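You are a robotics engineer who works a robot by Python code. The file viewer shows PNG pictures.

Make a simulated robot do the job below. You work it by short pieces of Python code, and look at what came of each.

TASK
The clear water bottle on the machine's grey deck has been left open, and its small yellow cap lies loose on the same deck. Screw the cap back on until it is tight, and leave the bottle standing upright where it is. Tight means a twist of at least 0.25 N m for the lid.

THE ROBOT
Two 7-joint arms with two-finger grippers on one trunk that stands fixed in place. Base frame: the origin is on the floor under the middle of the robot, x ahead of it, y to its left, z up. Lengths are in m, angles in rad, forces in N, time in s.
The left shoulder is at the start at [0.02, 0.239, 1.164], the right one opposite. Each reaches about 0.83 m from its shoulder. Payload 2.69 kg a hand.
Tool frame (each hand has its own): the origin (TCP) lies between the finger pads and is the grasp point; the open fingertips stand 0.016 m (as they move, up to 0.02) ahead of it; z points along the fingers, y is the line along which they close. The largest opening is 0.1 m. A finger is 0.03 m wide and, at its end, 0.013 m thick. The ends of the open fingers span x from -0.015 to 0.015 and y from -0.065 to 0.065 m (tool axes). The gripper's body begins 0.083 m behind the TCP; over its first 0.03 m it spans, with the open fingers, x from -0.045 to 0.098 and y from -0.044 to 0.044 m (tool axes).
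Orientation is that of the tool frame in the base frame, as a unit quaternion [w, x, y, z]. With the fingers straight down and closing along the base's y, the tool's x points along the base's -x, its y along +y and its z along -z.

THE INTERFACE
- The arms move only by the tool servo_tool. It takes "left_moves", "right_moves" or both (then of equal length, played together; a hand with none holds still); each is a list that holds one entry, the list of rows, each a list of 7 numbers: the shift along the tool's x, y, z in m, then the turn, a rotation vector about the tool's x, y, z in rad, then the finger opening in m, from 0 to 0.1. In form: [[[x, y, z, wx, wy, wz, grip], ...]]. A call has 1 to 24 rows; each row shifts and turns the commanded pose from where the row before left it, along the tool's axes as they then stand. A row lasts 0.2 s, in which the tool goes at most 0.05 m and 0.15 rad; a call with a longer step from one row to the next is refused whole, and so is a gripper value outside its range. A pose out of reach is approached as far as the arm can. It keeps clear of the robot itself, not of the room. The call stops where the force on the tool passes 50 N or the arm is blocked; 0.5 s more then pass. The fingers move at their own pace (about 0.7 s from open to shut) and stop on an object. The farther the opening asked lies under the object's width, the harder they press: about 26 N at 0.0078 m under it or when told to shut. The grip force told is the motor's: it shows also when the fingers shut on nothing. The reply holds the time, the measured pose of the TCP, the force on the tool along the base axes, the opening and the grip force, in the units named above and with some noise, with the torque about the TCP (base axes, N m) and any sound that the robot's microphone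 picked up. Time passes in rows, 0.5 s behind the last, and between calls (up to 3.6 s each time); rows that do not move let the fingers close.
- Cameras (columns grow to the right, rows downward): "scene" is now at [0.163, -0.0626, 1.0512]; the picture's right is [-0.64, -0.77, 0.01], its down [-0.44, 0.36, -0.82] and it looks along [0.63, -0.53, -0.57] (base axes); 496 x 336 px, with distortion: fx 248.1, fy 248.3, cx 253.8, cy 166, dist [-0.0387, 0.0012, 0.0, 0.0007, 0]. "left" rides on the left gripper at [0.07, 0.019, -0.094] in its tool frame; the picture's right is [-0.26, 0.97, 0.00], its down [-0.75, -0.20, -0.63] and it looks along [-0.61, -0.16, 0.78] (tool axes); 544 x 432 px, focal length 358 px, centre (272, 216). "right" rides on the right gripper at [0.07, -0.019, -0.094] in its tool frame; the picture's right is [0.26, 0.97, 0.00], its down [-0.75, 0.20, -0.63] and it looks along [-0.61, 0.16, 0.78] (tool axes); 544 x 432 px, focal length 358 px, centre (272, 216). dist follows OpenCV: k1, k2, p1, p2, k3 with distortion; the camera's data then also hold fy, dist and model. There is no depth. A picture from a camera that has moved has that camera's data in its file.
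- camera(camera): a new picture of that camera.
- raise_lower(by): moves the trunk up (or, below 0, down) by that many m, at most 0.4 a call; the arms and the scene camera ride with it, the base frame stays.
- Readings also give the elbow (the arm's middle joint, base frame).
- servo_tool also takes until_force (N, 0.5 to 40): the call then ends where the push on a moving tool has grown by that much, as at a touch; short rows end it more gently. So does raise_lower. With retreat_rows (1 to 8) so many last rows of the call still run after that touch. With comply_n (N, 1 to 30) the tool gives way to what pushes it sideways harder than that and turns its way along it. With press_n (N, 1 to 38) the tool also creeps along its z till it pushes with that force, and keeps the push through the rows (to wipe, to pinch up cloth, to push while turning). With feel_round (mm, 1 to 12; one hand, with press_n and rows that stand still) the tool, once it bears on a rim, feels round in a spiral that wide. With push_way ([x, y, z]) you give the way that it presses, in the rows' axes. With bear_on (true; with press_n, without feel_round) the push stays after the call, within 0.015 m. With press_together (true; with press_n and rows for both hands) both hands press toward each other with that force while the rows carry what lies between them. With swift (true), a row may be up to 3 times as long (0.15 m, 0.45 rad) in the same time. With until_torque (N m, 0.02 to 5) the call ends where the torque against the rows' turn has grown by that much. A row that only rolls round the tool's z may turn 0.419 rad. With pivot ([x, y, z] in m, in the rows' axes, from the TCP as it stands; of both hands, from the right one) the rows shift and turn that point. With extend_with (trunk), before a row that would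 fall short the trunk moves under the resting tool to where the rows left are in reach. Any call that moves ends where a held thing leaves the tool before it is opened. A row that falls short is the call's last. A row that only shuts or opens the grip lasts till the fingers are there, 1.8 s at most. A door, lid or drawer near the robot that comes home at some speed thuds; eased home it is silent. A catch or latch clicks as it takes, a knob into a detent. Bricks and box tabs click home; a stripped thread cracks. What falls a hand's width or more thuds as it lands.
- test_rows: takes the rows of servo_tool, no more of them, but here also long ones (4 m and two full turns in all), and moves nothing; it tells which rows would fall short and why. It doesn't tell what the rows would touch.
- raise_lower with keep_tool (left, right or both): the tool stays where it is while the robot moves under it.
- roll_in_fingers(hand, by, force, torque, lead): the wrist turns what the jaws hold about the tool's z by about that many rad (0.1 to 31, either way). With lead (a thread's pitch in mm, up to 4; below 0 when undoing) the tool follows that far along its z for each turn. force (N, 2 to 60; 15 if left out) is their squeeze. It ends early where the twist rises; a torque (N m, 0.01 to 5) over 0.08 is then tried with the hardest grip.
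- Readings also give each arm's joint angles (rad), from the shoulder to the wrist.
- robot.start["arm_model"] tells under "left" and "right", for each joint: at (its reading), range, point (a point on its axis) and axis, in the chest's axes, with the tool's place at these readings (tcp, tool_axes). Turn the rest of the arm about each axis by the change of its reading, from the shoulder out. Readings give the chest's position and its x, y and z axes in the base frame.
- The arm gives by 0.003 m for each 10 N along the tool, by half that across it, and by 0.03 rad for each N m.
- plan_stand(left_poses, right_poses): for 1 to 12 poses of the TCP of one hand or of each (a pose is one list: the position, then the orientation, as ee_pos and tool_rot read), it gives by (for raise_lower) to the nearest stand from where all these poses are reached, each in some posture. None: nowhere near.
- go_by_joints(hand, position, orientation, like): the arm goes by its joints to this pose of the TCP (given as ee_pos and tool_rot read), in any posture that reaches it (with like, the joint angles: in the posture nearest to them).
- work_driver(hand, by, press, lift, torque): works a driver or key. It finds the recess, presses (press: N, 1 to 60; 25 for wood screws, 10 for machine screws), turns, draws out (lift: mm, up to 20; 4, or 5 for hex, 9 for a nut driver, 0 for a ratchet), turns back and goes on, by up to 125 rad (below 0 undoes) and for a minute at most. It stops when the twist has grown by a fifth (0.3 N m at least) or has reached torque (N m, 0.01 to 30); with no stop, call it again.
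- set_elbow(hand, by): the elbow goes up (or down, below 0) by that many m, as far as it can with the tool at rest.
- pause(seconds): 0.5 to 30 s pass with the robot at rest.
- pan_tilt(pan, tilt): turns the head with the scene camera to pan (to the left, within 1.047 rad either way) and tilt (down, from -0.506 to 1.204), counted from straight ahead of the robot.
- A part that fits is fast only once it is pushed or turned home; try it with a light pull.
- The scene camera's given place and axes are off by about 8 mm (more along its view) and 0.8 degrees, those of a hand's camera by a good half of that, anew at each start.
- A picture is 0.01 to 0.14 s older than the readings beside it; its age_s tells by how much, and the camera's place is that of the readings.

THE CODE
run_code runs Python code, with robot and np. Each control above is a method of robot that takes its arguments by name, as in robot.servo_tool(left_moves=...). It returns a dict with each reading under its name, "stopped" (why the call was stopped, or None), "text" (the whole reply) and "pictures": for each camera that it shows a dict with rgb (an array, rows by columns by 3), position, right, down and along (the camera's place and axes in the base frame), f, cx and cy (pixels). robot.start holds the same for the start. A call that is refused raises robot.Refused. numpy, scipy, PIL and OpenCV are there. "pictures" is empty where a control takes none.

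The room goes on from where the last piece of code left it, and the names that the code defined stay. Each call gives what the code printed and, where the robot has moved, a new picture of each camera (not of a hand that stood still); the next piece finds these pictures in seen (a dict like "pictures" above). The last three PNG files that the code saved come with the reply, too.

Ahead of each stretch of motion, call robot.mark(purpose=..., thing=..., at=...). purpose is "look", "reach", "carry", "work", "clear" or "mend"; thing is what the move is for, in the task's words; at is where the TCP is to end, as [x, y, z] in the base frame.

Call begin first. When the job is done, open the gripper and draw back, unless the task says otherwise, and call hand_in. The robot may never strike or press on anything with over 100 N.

Request:
begin()

```text
The code runs in /workdir/runs/start0.
time: 0.0
left_ee_pos: [0.3654, -0.0023, 1.1577]
left_tool_rot: [0.0, -0.001, 1.0, 0.0]
left_ft_force: [0.0, -0.9, 0.2]
left_moment: [0.0, -0.02, -0.05]
left_gripper_width: 0.1002
left_grip_force: 0.1
left_joint angles: [2.239, 0.244, 1.454, 1.71, 2.203, 1.543, -1.723]
left_elbow: [0.2732, 0.2869, 1.3605]
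right_ee_pos: [0.2903, -0.4024, 1.1497]
right_tool_rot: [-0.007, 0.001, 1.0, 0.002]
right_ft_force: [-0.6, 0.8, 0.2]
right_moment: [0.03, 0.0, 0.01]
right_gripper_width: 0.1
right_grip_force: 0.0
right_joint angles: [3.0, -0.19, -0.752, 2.117, 0.276, -1.066, -0.876]
right_elbow: [0.0869, -0.1965, 1.4771]
trunk travel left (down, up): [-0.391, 0.299]
chest position: [0.0209, 0.0002, 1.1639]
chest axes: [[0.9999, -0.0002, -0.0172], [0.0002, 1.0, 0.0], [0.0172, 0.0, 0.9999]]
head pan, tilt: [-0.698, 0.59]
at 0 s; pictures: scene, right, left
```

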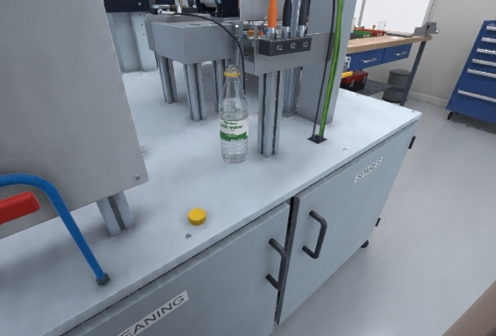

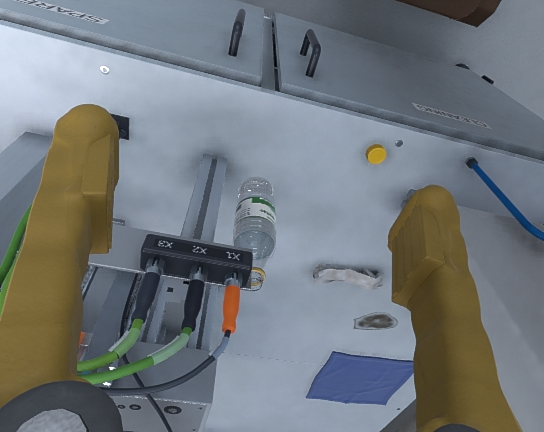

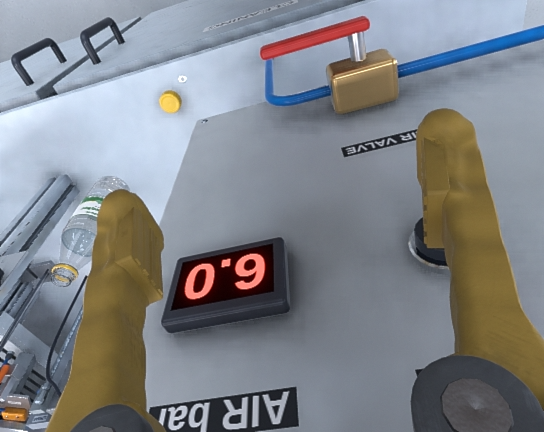

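```python
import numpy as np, cv2
from PIL import Image
np.set_printoptions(precision=4, suppress=True)
S=robot.start
print(S.keys())
for k,p in S['pictures'].items():
    print(k,{a:b for a,b in p.items() if a!='rgb'})
    Image.fromarray(p['rgb']).resize((p['rgb'].shape[1]*3,p['rgb'].shape[0]*3),Image.LANCZOS).save(f'{k}0.png')
print(S['arm_model'])
print([m for m in dir(robot) if not m.startswith('_')])
```

```text
dict_keys(['stopped', 'text', 'time', 'left_ee_pos', 'left_tool_rot', 'left_ft_force', 'left_moment', 'left_gripper_width', 'left_grip_force', 'left_joint angles', 'left_elbow', 'right_ee_pos', 'right_tool_rot', 'right_ft_force', 'right_moment', 'right_gripper_width', 'right_grip_force', 'right_joint angles', 'right_elbow', 'trunk travel left (down, up)', 'chest position', 'chest axes', 'head pan, tilt', 'pictures', 'arm_model'])
scene {'position': array([ 0.163 , -0.0626,  1.0512]), 'right': array([-0.6422, -0.7665,  0.011 ]), 'down': array([-0.4405,  0.3572, -0.8237]), 'along': array([ 0.6274, -0.5338, -0.567 ]), 'f': 248.1, 'cx': 253.8, 'cy': 166.0, 'fy': 248.3, 'dist': array([-0.0387,  0.0012,  0.    ,  0.0007,  0.    ]), 'model': 'radial', 'age_s': 0.096}
right {'position': array([ 0.221 , -0.4217,  1.2457]), 'right': array([-0.2567,  0.9665,  0.0068]), 'down': array([0.7593, 0.1973, 0.6202]), 'along': array([ 0.5981,  0.1643, -0.7844]), 'f': 357.6, 'cx': 272.0, 'cy': 216.0, 'age_s': 0.071}
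left {'position': array([0.2944, 0.0181, 1.2551]), 'right': array([0.2569, 0.9664, 0.0015]), 'down': array([ 0.7493, -0.2002,  0.6313]), 'along': array([ 0.6104, -0.1611, -0.7755]), 'f': 357.6, 'cx': 272.0, 'cy': 216.0, 'age_s': 0.07}
{'left': {'at': [2.23961, 0.24452, 1.45316, 1.71095, 2.20173, 1.54287, -1.72299], 'range': [[-1.15192, 2.96706], [-0.40143, 2.56563], [-2.56563, 2.56563], [0.03491, 2.51327], [-2.86234, 2.86234], [-2.00713, 2.00713], [-3.00197, 3.00197]], 'point': [[0.0, 0.1698, 0.0004], [0.0, 0.2388, 0.0004], [0.0726, 0.2623, 0.0599], [0.2497, 0.2884, 0.2004], [0.2873, 0.1975, 0.2163], [0.3183, -0.0025, 0.2112], [0.3202, -0.0023, 0.1563]], 'axis': [[0.0, -1.0, 0.0], [-0.6335, 0.0, 0.7738], [-0.7507, -0.2422, -0.6146], [0.6071, 0.1139, -0.7864], [-0.1531, 0.9879, 0.0249], [0.9878, 0.1522, 0.0343], [-0.0344, -0.0023, 0.9994]], 'slides': [False, False, False, False, False, False, False], 'tcp': [0.3254, -0.002, 0.0064], 'tool_axes': [[-0.9994, -0.0006, -0.0344], [-0.0007, 1.0, 0.0023], [0.0344, 0.0023, -0.9994]]}, 'right': {'at': [3.0004, -0.19024, -0.75171, 2.11639, 0.27524, -1.06692, -0.87598], 'range': [[-1.15192, 2.96706], [-0.40143, 2.56563], [-2.56563, 2.56563], [0.03491, 2.51327], [-2.86234, 2.86234], [-2.00713, 2.00713], [-3.00197, 3.00197]], 'point': [[0.0, -0.1698, 0.0004], [0.0, -0.2388, 0.0004], [0.0117, -0.2205, 0.0947], [0.061, -0.1976, 0.3157], [0.1298, -0.2671, 0.2959], [0.2452, -0.4029, 0.2001], [0.2463, -0.4027, 0.1451]], 'axis': [[0.0, -1.0, 0.0], [0.9923, 0.0, -0.1236], [0.1214, 0.1892, 0.9744], [0.6606, 0.7174, -0.2215], [0.5704, -0.6714, -0.4732], [-0.7684, -0.6398, -0.0185], [0.0211, 0.0036, -0.9998]], 'slides': [False, False, False, False, False, False, False], 'tcp': [0.2495, -0.4022, -0.0049], 'tool_axes': [[-0.9998, 0.0007, -0.0211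], [0.0006, 1.0, 0.0036], [0.0211, 0.0036, -0.9998]]}}
['Refused', 'start']
at 0 s; pictures: scene0.png, right0.png, left0.png
```

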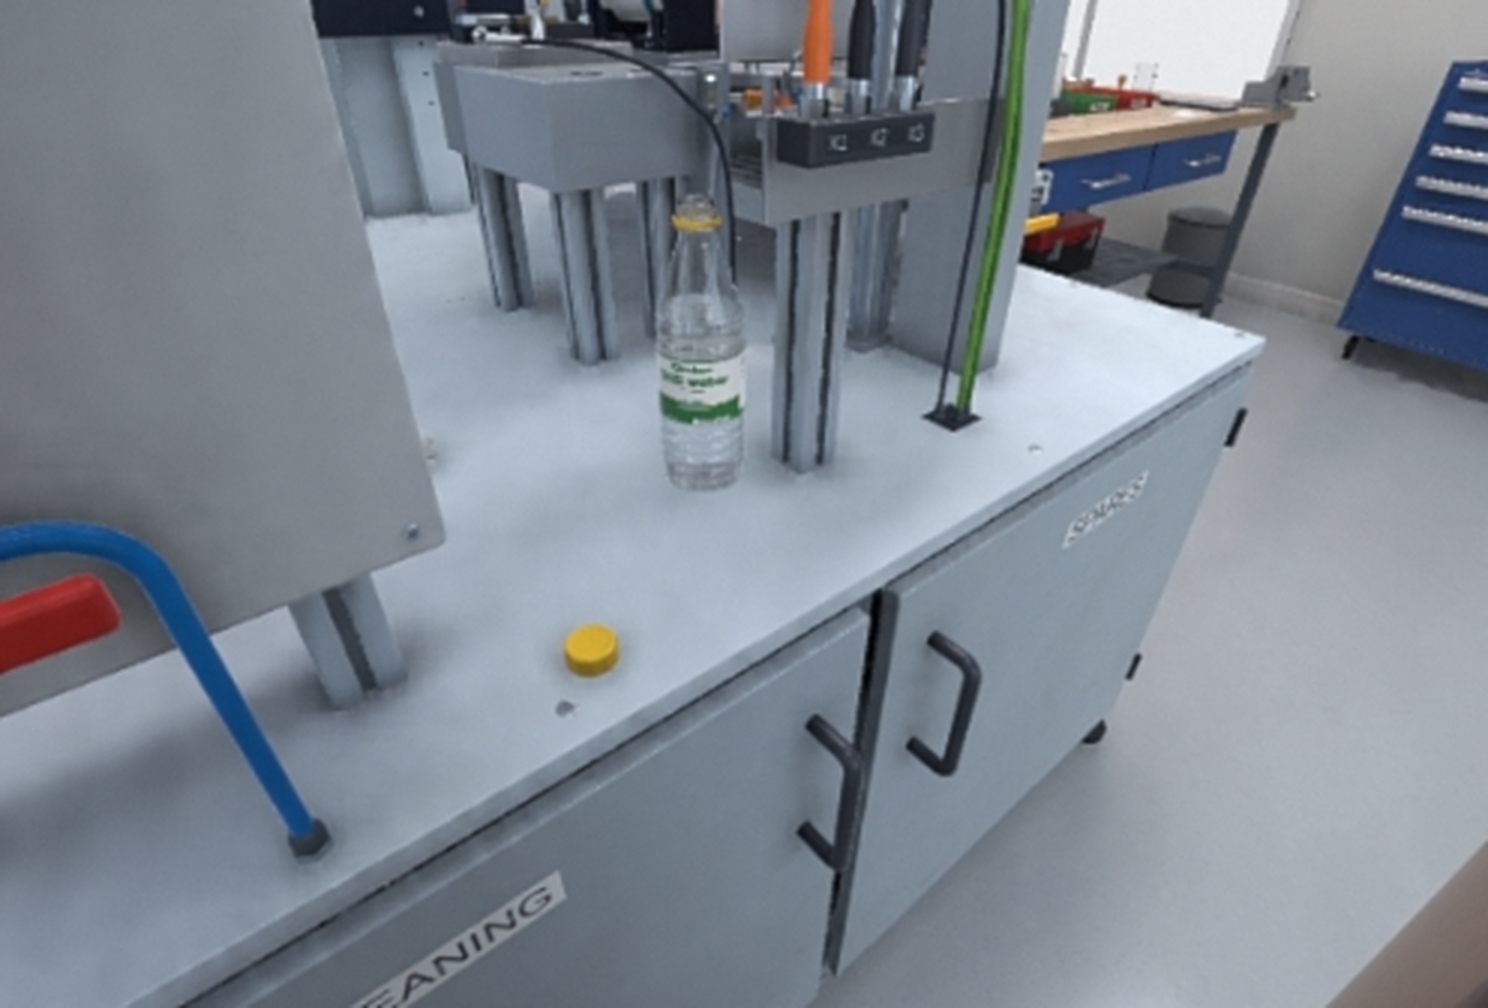

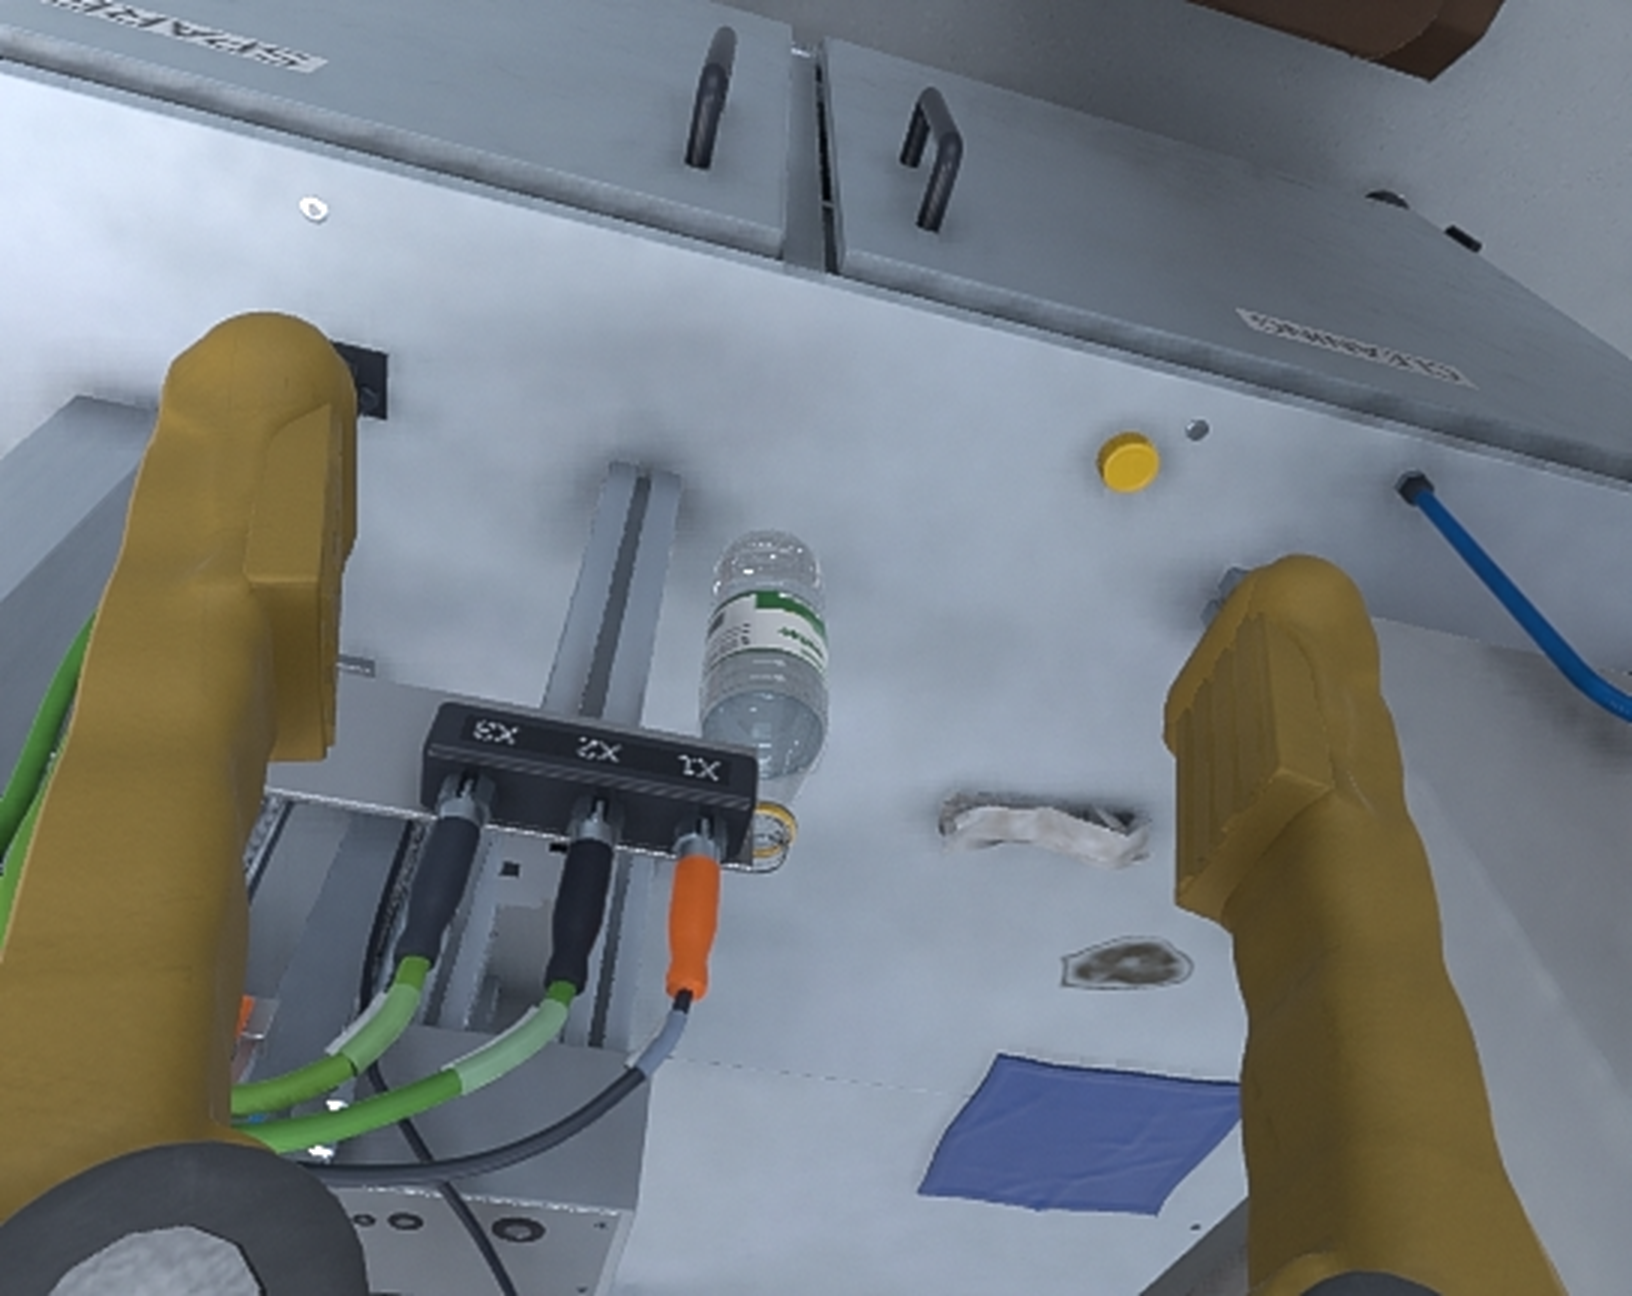

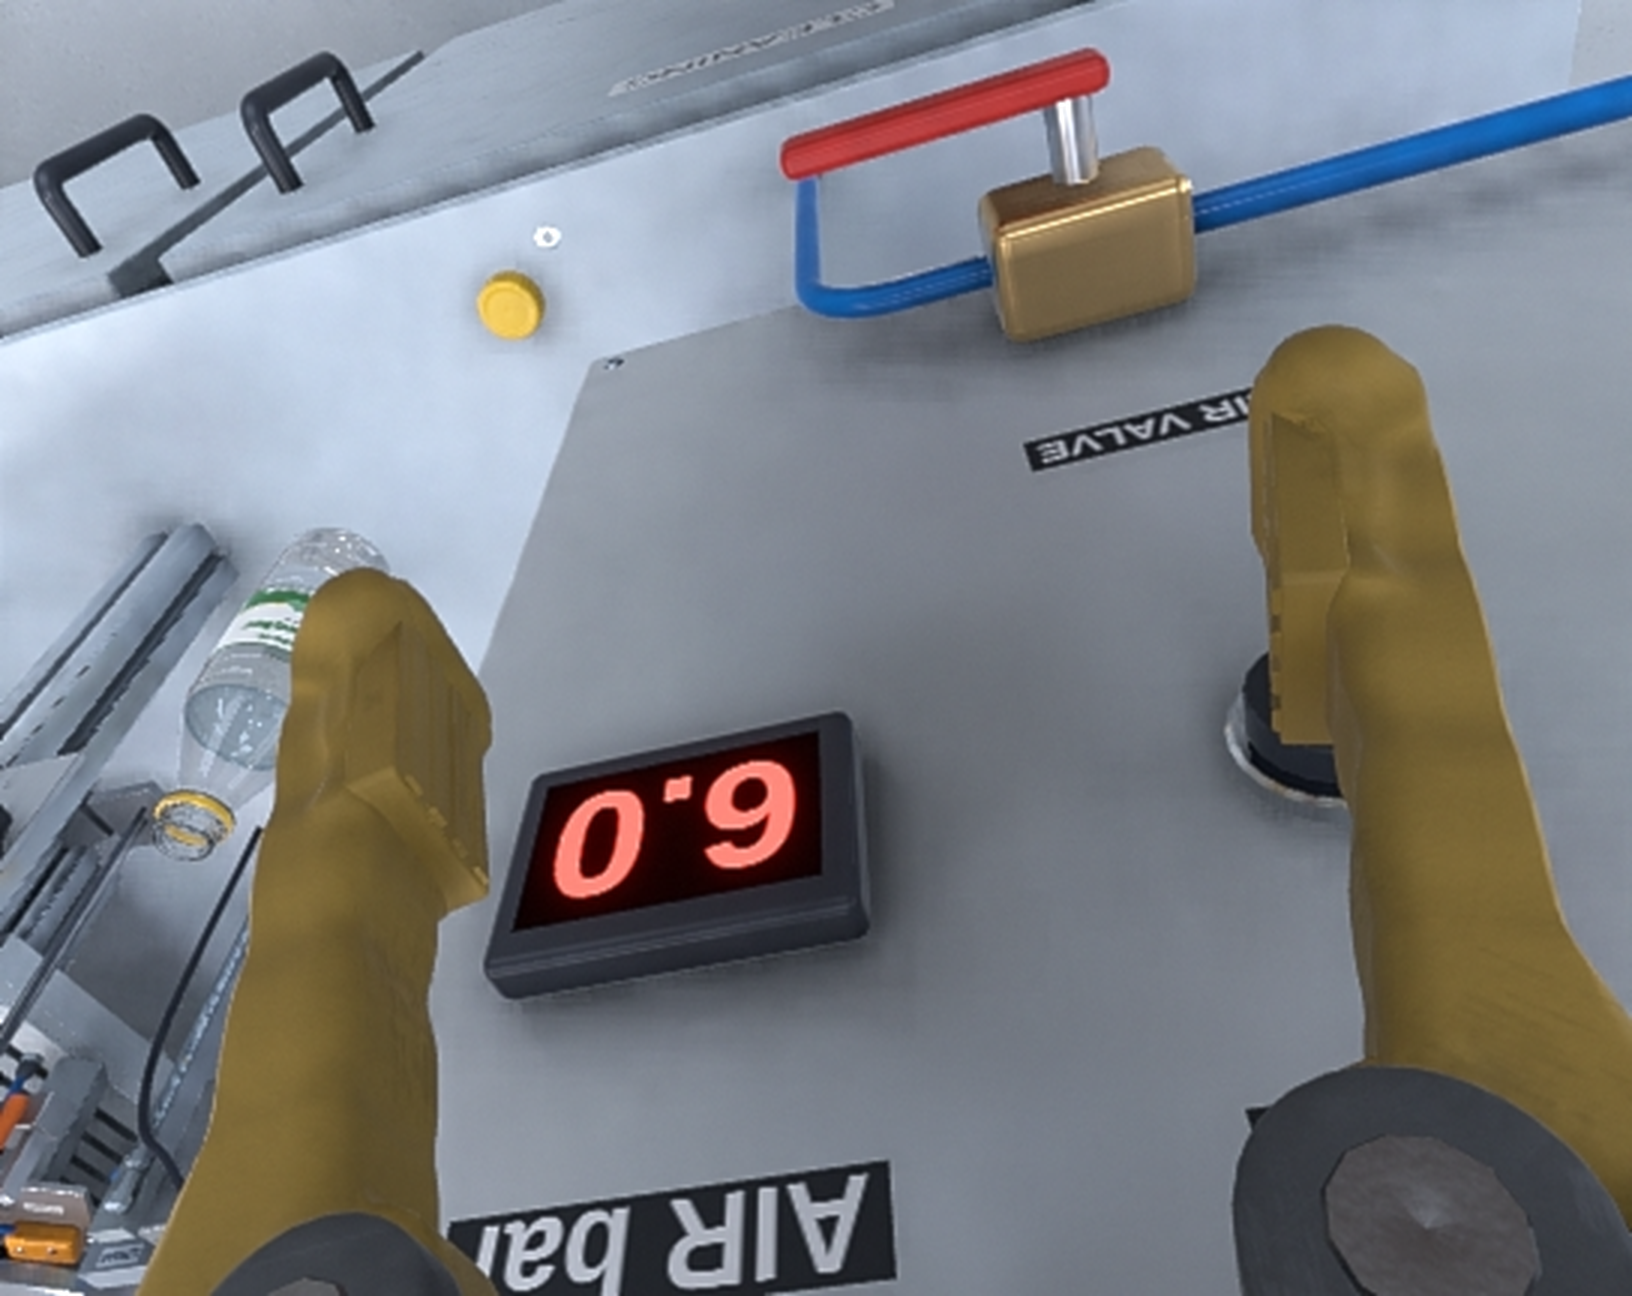

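```python
from scipy.spatial.transform import Rotation as Rot
def ray(p,u,v):
    fy=p.get('fy',p['f'])
    if 'dist' in p:
        K=np.array([[p['f'],0,p['cx']],[0,fy,p['cy']],[0,0,1]])
        x,y=cv2.undistortPoints(np.array([[[u,v]]],float),K,np.array(p['dist']))[0,0]
    else: x,y=(u-p['cx'])/p['f'],(v-p['cy'])/fy
    d=np.array(p['along'])+x*np.array(p['right'])+y*np.array(p['down'])
    return np.array(p['position']),d/np.linalg.norm(d)
def proj(p,X):
    X=np.atleast_2d(X)-np.array(p['position'])
    c=np.stack([X@p['right'],X@p['down'],X@p['along']],1)
    K=np.array([[p['f'],0,p['cx']],[0,p.get('fy',p['f']),p['cy']],[0,0,1]])
    return cv2.projectPoints(c,np.zeros(3),np.zeros(3),K,np.array(p.get('dist',np.zeros(5)),float))[0][:,0]
def tri(rs):
    A=np.zeros((3,3));b=np.zeros(3)
    for o,d in rs:
        M=np.eye(3)-np.outer(d,d);A+=M;b+=M@o
    X=np.linalg.solve(A,b)
    return X,[round(float(np.linalg.norm(np.cross(X-o,d))),4) for o,d in rs]
def onz(p,u,v,z):
    o,d=ray(p,u,v);return o+d*(z-o[2])/d[2]
P=S['pictures']
def r3(c,u,v): return ray(P[c],(u+.5)/3-.5,(v+.5)/3-.5)
def T(**k): return tri([r3(c,*uv) for c,uv in k.items()])
print('cap top',T(scene=(591,642),right=(1131,465),left=(510,309)))
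print('screw',T(scene=(566,708),right=(1197,429),left=(546,237)))
print('screw2',T(scene=(1035,449),right=(313,208)))
print('ring',T(scene=(696,220),right=(768,828),left=(194,818)))
print('mouth',T(scene=(696,203),right=(765,848),left=(185,835)))
print('hose base',T(scene=(308,838),right=(1414,487)))
print('panel screw',T(scene=(411,531),left=(613,363)))
print('panel corner',T(scene=(444,541),left=(596,357)))
print('X1',T(scene=(838,143),right=(700,768)))
print('X3',T(scene=(917,133),right=(496,732)))
print('orange base',T(scene=(816,82),right=(696,858)))
def crop(p,u0,v0,u1,v1,s,name):
    Image.fromarray(p['rgb'][v0:v1,u0:u1]).resize(((u1-u0)*s,(v1-v0)*s),Image.BICUBIC).save(name)
crop(P['scene'],190,0,340,175,7,'a.png')
crop(P['right'],190,160,310,340,7,'b.png')
crop(P['left'],0,160,140,320,7,'c.png')
```

```text
cap top (array([ 0.4512, -0.1829,  0.7397]), [0.0055, 0.0064, 0.0036])
screw (array([ 0.4266, -0.1536,  0.7294]), [0.005, 0.006, 0.0023])
screw2 (array([ 0.4303, -0.6068,  0.7221]), [0.005, 0.005])
ring (array([ 0.5725, -0.3492,  0.9256]), [0.0024, 0.0037, 0.0035])
mouth (array([ 0.5734, -0.3498,  0.9358]), [0.0028, 0.0031, 0.0034])
hose base (array([ 0.4221, -0.0293,  0.7424]), [0.0056, 0.0056])
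panel screw (array([ 0.4455, -0.1067,  0.8622]), [0.0033, 0.0033])
panel corner (array([ 0.4459, -0.1171,  0.8507]), [0.0046, 0.0046])
X1 (array([ 0.4859, -0.3911,  0.98  ]), [0.0012, 0.0012])
X3 (array([ 0.4868, -0.4608,  0.9796]), [0.0011, 0.0011])
orange base (array([ 0.5005, -0.3869,  1.009 ]), [0.0025, 0.0025])
at 0 s; pictures: a.png, b.png, c.png
```

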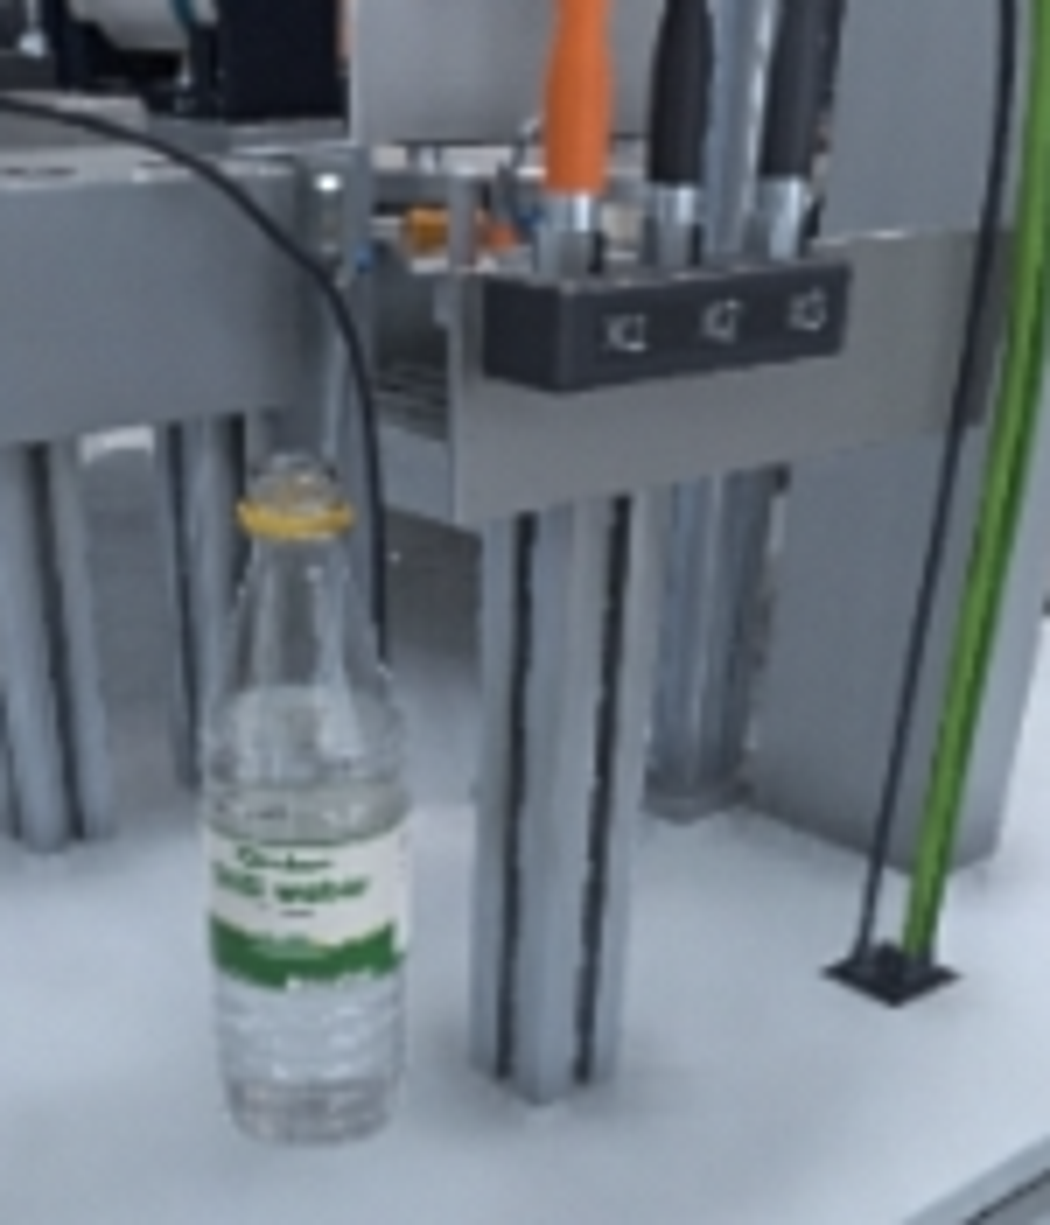

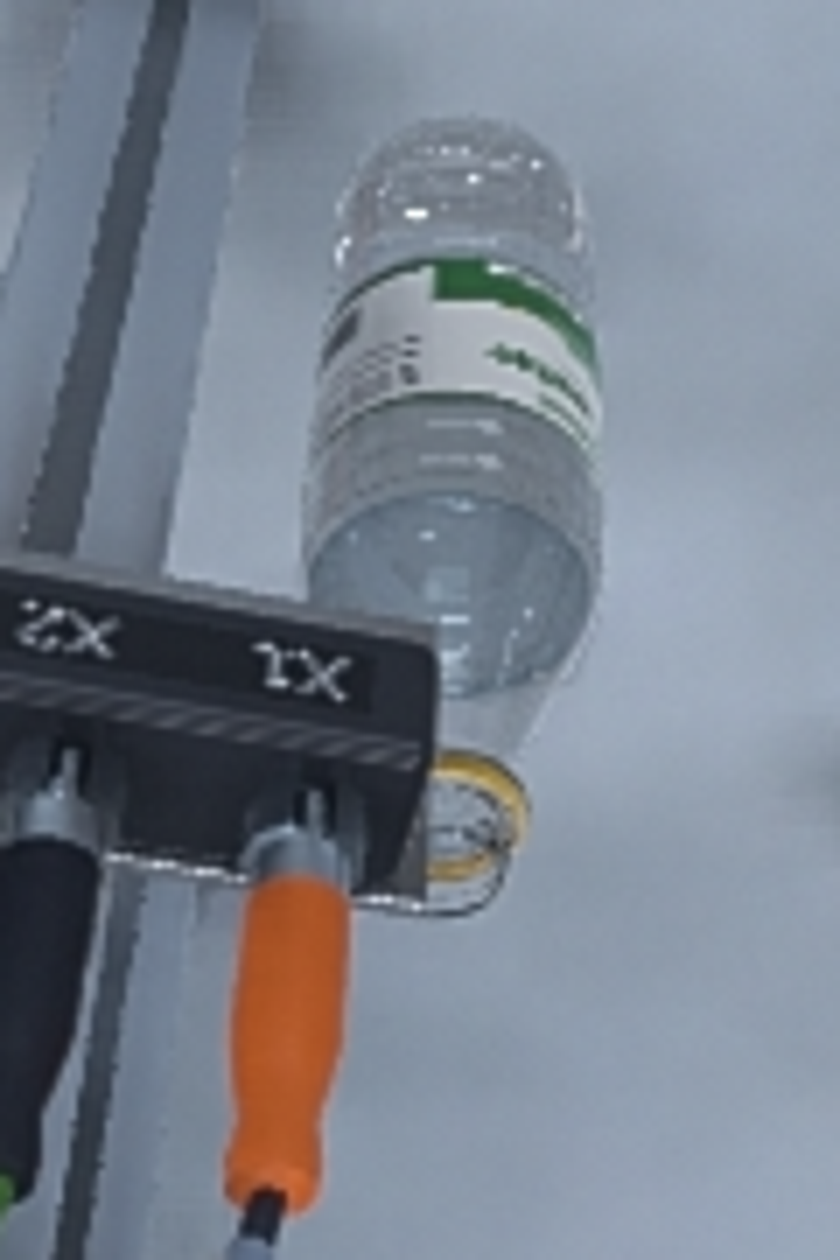

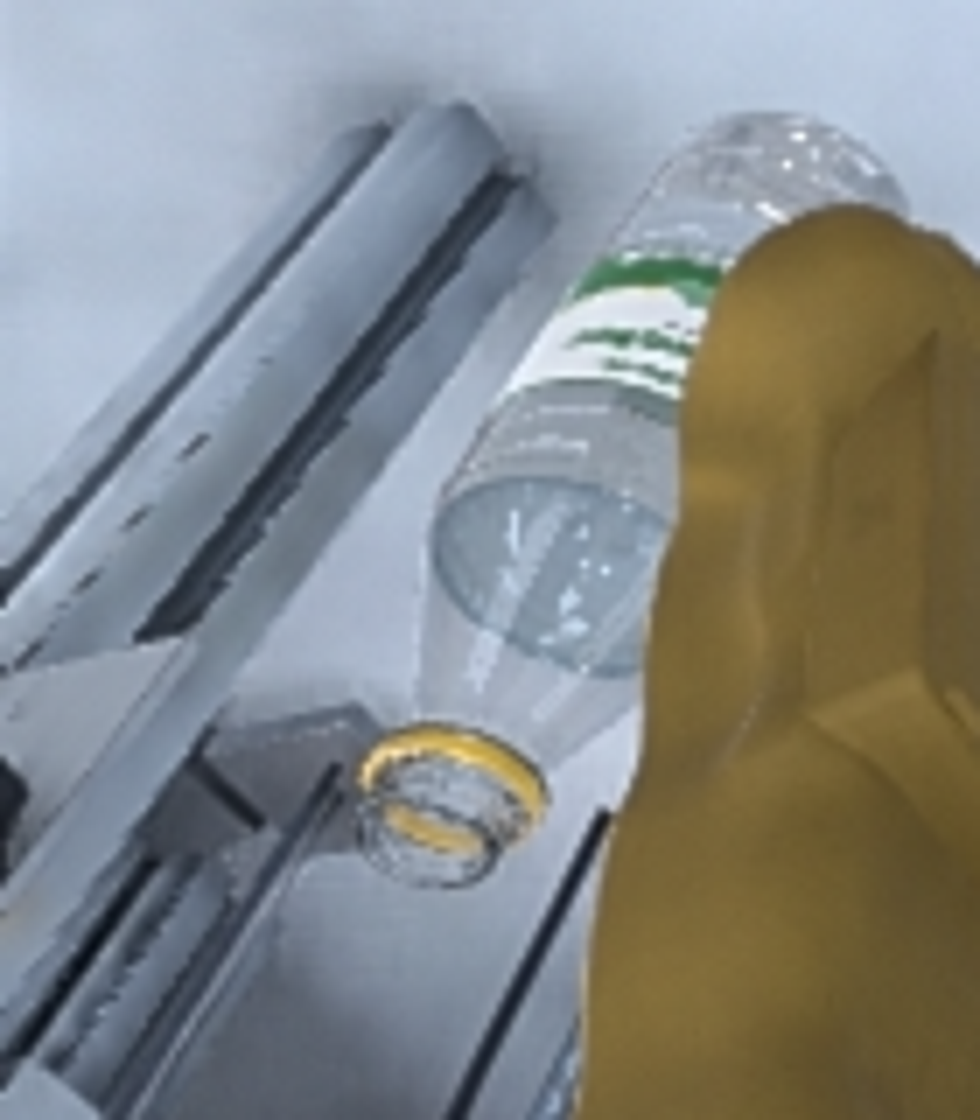

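```python
def q2R(q): return Rot.from_quat([q[1],q[2],q[3],q[0]]).as_matrix()
def R2q(R):
    q=Rot.from_matrix(R).as_quat();return [float(q[3]),float(q[0]),float(q[1]),float(q[2])]
R0=np.diag([-1.,1,-1])
def Rdown(yaw): return Rot.from_euler('z',yaw,degrees=True).as_matrix()@R0
def Rside(az,pitch,up=True):
    a,p=np.radians([az,pitch])
    z=np.array([np.cos(a)*np.cos(p),np.sin(a)*np.cos(p),-np.sin(p)])
    x=np.array([np.cos(a)*np.sin(p),np.sin(a)*np.sin(p),np.cos(p)])*(1 if up else -1)
    return np.stack([x,np.cross(z,x),z],1)
def pose(p,R): return [float(v) for v in p]+R2q(R)
B=np.array([0.573,-0.349])
def ps(**k):
    try:
        r=robot.plan_stand(**k);return r['text']
    except robot.Refused as e: return 'REF '+str(e)
for z in (0.80,0.84):
  for az in (-35,-47,-55):
    for pt in (0,12):
        print(z,az,pt,ps(left_poses=[pose([*B,z],Rside(az,pt))]))
for yaw in (0,-45,-90,45):
    print(yaw,ps(right_poses=[pose([*B,0.94],Rdown(yaw))]))
    print(yaw,'cap',ps(right_poses=[pose([0.451,-0.183,0.745],Rdown(yaw))]))
    print(yaw,'capL',ps(left_poses=[pose([0.451,-0.183,0.745],Rdown(yaw))]))
```

```text
0.8 -35 0 by: None
0.8 -35 12 by: None
0.8 -47 0 by: None
0.8 -47 12 by: None
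0.8 -55 0 by: None
0.8 -55 12 by: None
0.84 -35 0 by: None
0.84 -35 12 by: None
0.84 -47 0 by: None
0.84 -47 12 by: None
0.84 -55 0 by: None
0.84 -55 12 by: None
0 by: 0.0
0 cap by: 0.0
0 capL by: None
-45 by: 0.0
-45 cap by: 0.0
-45 capL by: None
-90 by: 0.0
-90 cap by: 0.0
-90 capL by: None
45 by: 0.0
45 cap by: 0.0
45 capL by: None
at 0 s; pictures: scene
```

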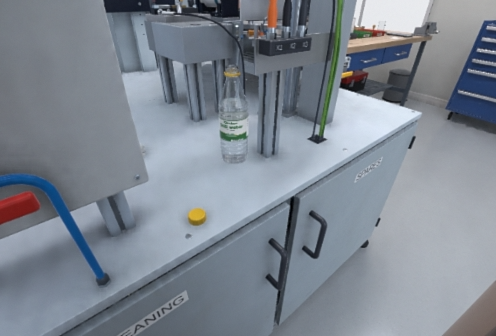

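```python
import time
t=time.time()
for xy in [(0.55,-0.325),(0.53,-0.30),(0.50,-0.28),(0.47,-0.27),(0.45,-0.25)]:
  for z in (0.81,0.86):
    out=[]
    for az in (-35,-50,-65):
      for pt in (0,15,30):
        out.append(f"{az}/{pt}:"+ps(left_poses=[pose([*xy,z],Rside(az,pt))])[4:])
    print(xy,z,' '.join(out))
print(time.time()-t)
```

```text
(0.55, -0.325) 0.81 -35/0:None -35/15:None -35/30:None -50/0:-0.3 -50/15:-0.3 -50/30:None -65/0:-0.3 -65/15:-0.3 -65/30:None
(0.55, -0.325) 0.86 -35/0:None -35/15:None -35/30:None -50/0:-0.3 -50/15:-0.2 -50/30:None -65/0:None -65/15:-0.2 -65/30:None
(0.53, -0.3) 0.81 -35/0:-0.3 -35/15:-0.3 -35/30:None -50/0:-0.3 -50/15:-0.3 -50/30:None -65/0:-0.3 -65/15:-0.3 -65/30:-0.2
(0.53, -0.3) 0.86 -35/0:-0.3 -35/15:-0.2 -35/30:None -50/0:-0.3 -50/15:-0.2 -50/30:None -65/0:-0.3 -65/15:-0.2 -65/30:-0.2
(0.5, -0.28) 0.81 -35/0:-0.3 -35/15:-0.3 -35/30:-0.3 -50/0:-0.3 -50/15:-0.3 -50/30:-0.2 -65/0:-0.3 -65/15:-0.3 -65/30:-0.2
(0.5, -0.28) 0.86 -35/0:-0.3 -35/15:-0.2 -35/30:-0.2 -50/0:-0.3 -50/15:-0.2 -50/30:-0.2 -65/0:-0.3 -65/15:-0.2 -65/30:-0.2
(0.47, -0.27) 0.81 -35/0:-0.3 -35/15:-0.2 -35/30:-0.2 -50/0:-0.2 -50/15:-0.2 -50/30:-0.2 -65/0:-0.3 -65/15:-0.2 -65/30:-0.2
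(0.47, -0.27) 0.86 -35/0:-0.2 -35/15:-0.2 -35/30:-0.2 -50/0:-0.2 -50/15:-0.2 -50/30:-0.2 -65/0:-0.2 -65/15:-0.2 -65/30:-0.2
(0.45, -0.25) 0.81 -35/0:-0.2 -35/15:-0.1 -35/30:-0.2 -50/0:-0.2 -50/15:-0.1 -50/30:-0.1 -65/0:-0.2 -65/15:-0.2 -65/30:-0.2
(0.45, -0.25) 0.86 -35/0:-0.1 -35/15:-0.1 -35/30:-0.1 -50/0:-0.1 -50/15:-0.1 -50/30:-0.1 -65/0:-0.1 -65/15:-0.1 -65/30:-0.1
10.97083854675293
at 0 s; pictures: scene
```

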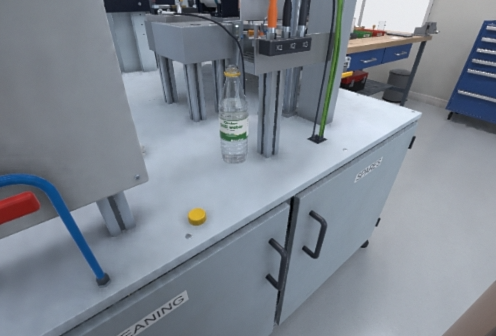

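```python
robot.mark(purpose="look",thing="room above the water bottle",at=[0.2903,-0.4024,1.1497])
r=robot.pan_tilt(pan=-0.62,tilt=0.15)
print(r['text'])
P1=robot.camera(camera='scene')['pictures']['scene']
print({a:b for a,b in P1.items() if a!='rgb'})
def big(p,name,s=3): Image.fromarray(p['rgb']).resize((p['rgb'].shape[1]*s,p['rgb'].shape[0]*s),Image.LANCZOS).save(name)
big(P1,'a.png')
```

```text
time: 1.3
left_ee_pos: [0.3645, -0.0015, 1.1578]
left_tool_rot: [0.0, -0.001, 1.0, 0.001]
left_ft_force: [0.0, -0.1, -1.2]
left_moment: [0.0, 0.0, 0.05]
left_gripper_width: 0.1002
left_grip_force: 0.0
left_joint angles: [2.239, 0.246, 1.452, 1.714, 2.201, 1.543, -1.723]
left_elbow: [0.2722, 0.2899, 1.3614]
right_ee_pos: [0.2885, -0.4027, 1.1487]
right_tool_rot: [-0.007, 0.0, 1.0, 0.003]
right_ft_force: [0.5, 0.3, 0.4]
right_moment: [-0.03, -0.01, 0.0]
right_gripper_width: 0.1
right_grip_force: 0.0
right_joint angles: [3.0, -0.19, -0.75, 2.121, 0.276, -1.065, -0.876]
right_elbow: [0.0869, -0.1965, 1.4771]
trunk travel left (down, up): [-0.391, 0.299]
chest position: [0.0206, 0.0002, 1.1639]
chest axes: [[0.9999, -0.0002, -0.0172], [0.0002, 1.0, 0.0], [0.0172, 0.0, 0.9999]]
head pan, tilt: [-0.62, 0.15]
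{'position': array([ 0.1728, -0.0599,  1.0957]), 'right': array([-0.5803, -0.8143,  0.01  ]), 'down': array([-0.1392,  0.0871, -0.9864]), 'along': array([ 0.8024, -0.5738, -0.1639]), 'f': 248.1, 'cx': 253.8, 'cy': 166.0, 'fy': 248.3, 'dist': array([-0.0387,  0.0012,  0.    ,  0.0007,  0.    ]), 'model': 'radial', 'age_s': 0.082}
at 1 s; pictures: scene, a.png
```

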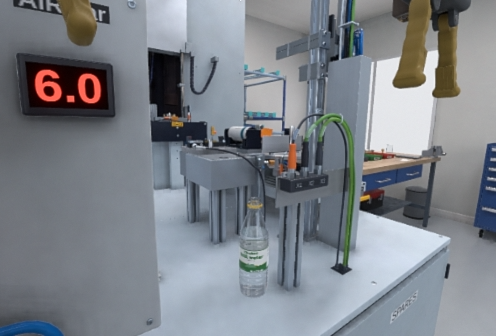

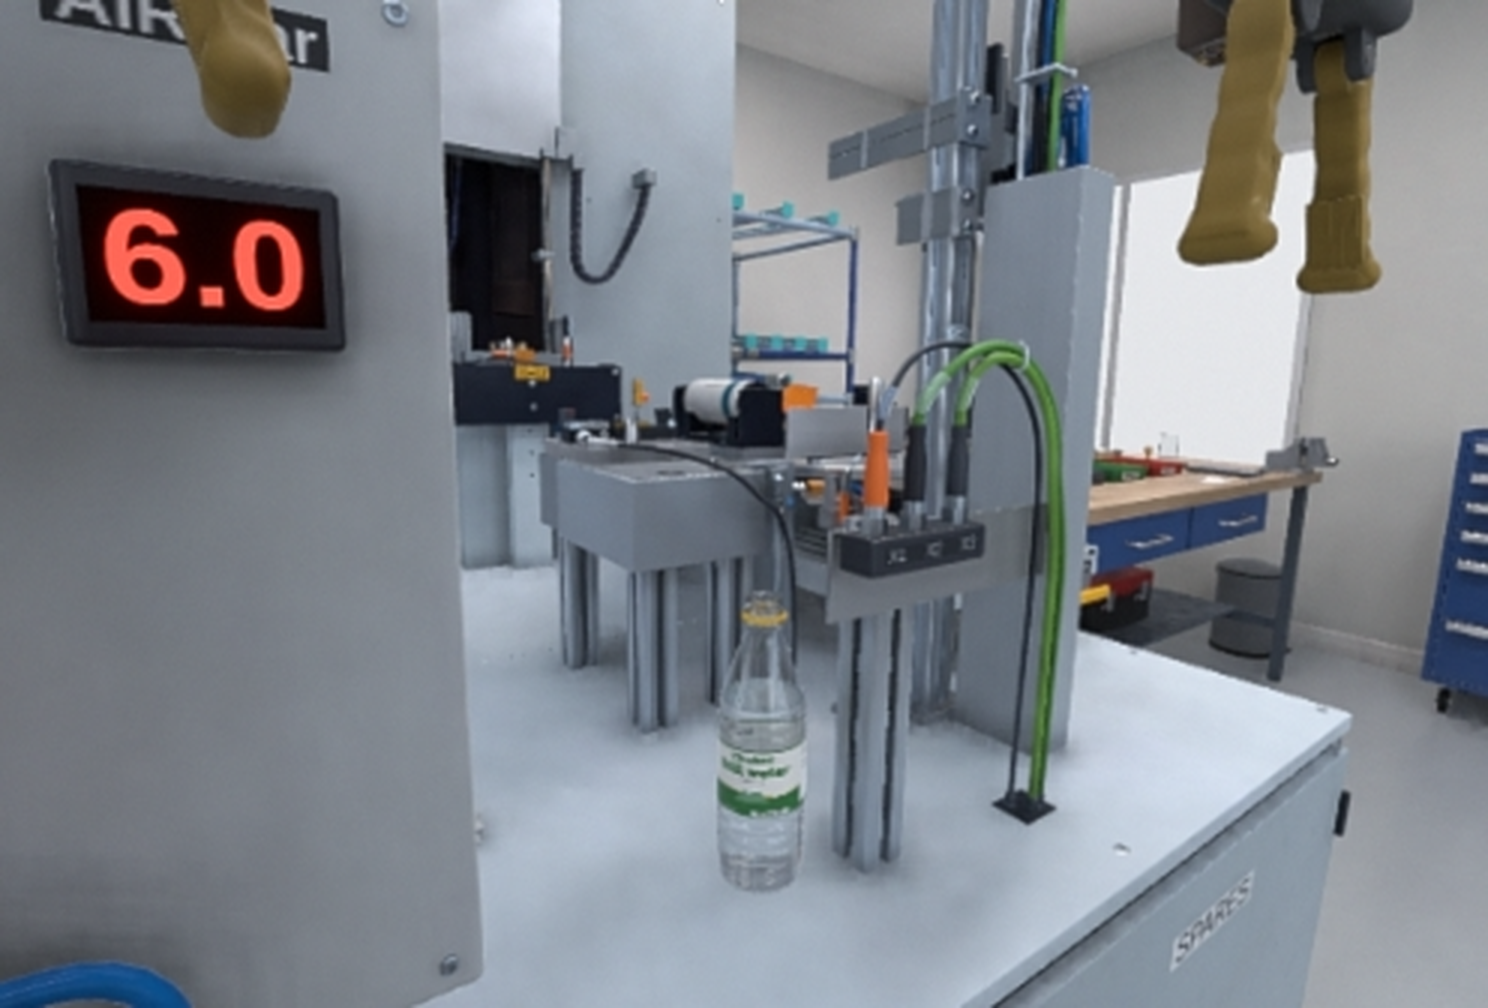

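```python
P['scene1']=P1
print('plate top corner',T(scene=(763,118),scene1=(831,533),right=(752,868)))
print('box corner top',T(scene=(811,122),scene1=(871,540),right=(754,806)))
print('orange top',T(scene1=(879,431),right=(686,992)))
print('post foot FL',T(scene=(802,472),scene1=(868,870),right=(683,478),left=(196,523)))
print('ring',T(scene=(696,220),scene1=(765,617),right=(768,828),left=(194,818)))
print('panel screw',T(scene=(411,531),scene1=(448,965),left=(613,363)))
for z in (0.94,0.97,1.0):
    print(z,[onz(P['right'],u/3,v/3,z) for u,v in [(655,870),(648,1040),(640,1200),(615,870)]])
for u,v in [(440,20),(450,400),(480,970)]:
    o,d=r3('scene1',u,v);print(o+d*(0.446-o[0])/d[0])
crop(P1,225,120,345,225,10,'a.png')
crop(P['right'],130,230,290,432,7,'b.png')
crop(P['left'],0,230,110,432,7,'c.png')
print(r['right_ee_pos'],r['right_tool_rot'])
```

```text
plate top corner (array([ 0.5204, -0.364 ,  0.9937]), [0.0017, 0.0046, 0.0035])
box corner top (array([ 0.4887, -0.3703,  0.9943]), [0.0014, 0.0052, 0.004])
orange top (array([ 0.5021, -0.3853,  1.0602]), [0.0033, 0.0033])
post foot FL (array([ 0.5238, -0.4125,  0.7323]), [0.0015, 0.0051, 0.0065, 0.0019])
ring (array([ 0.5719, -0.3488,  0.9276]), [0.0014, 0.0036, 0.0047, 0.0036])
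panel screw (array([ 0.4449, -0.1063,  0.8657]), [0.0036, 0.0033, 0.0041])
0.94 [array([ 0.5903, -0.3937,  0.94  ]), array([ 0.7219, -0.3752,  0.94  ]), array([ 0.8967, -0.3514,  0.94  ]), array([ 0.5946, -0.4105,  0.94  ])]
0.97 [array([ 0.554 , -0.3965,  0.97  ]), array([ 0.6728, -0.3797,  0.97  ]), array([ 0.8304, -0.3583,  0.97  ]), array([ 0.5579, -0.4116,  0.97  ])]
1.0 [array([ 0.5178, -0.3992,  1.    ]), array([ 0.6236, -0.3843,  1.    ]), array([ 0.7641, -0.3652,  1.    ]), array([ 0.5213, -0.4127,  1.    ])]
[ 0.446  -0.1237  1.21  ]
[ 0.446  -0.1216  1.0865]
[ 0.446  -0.1185  0.861 ]
[0.2885, -0.4027, 1.1487] [-0.007, 0.0, 1.0, 0.003]
at 1 s; pictures: a.png, b.png, c.png
```

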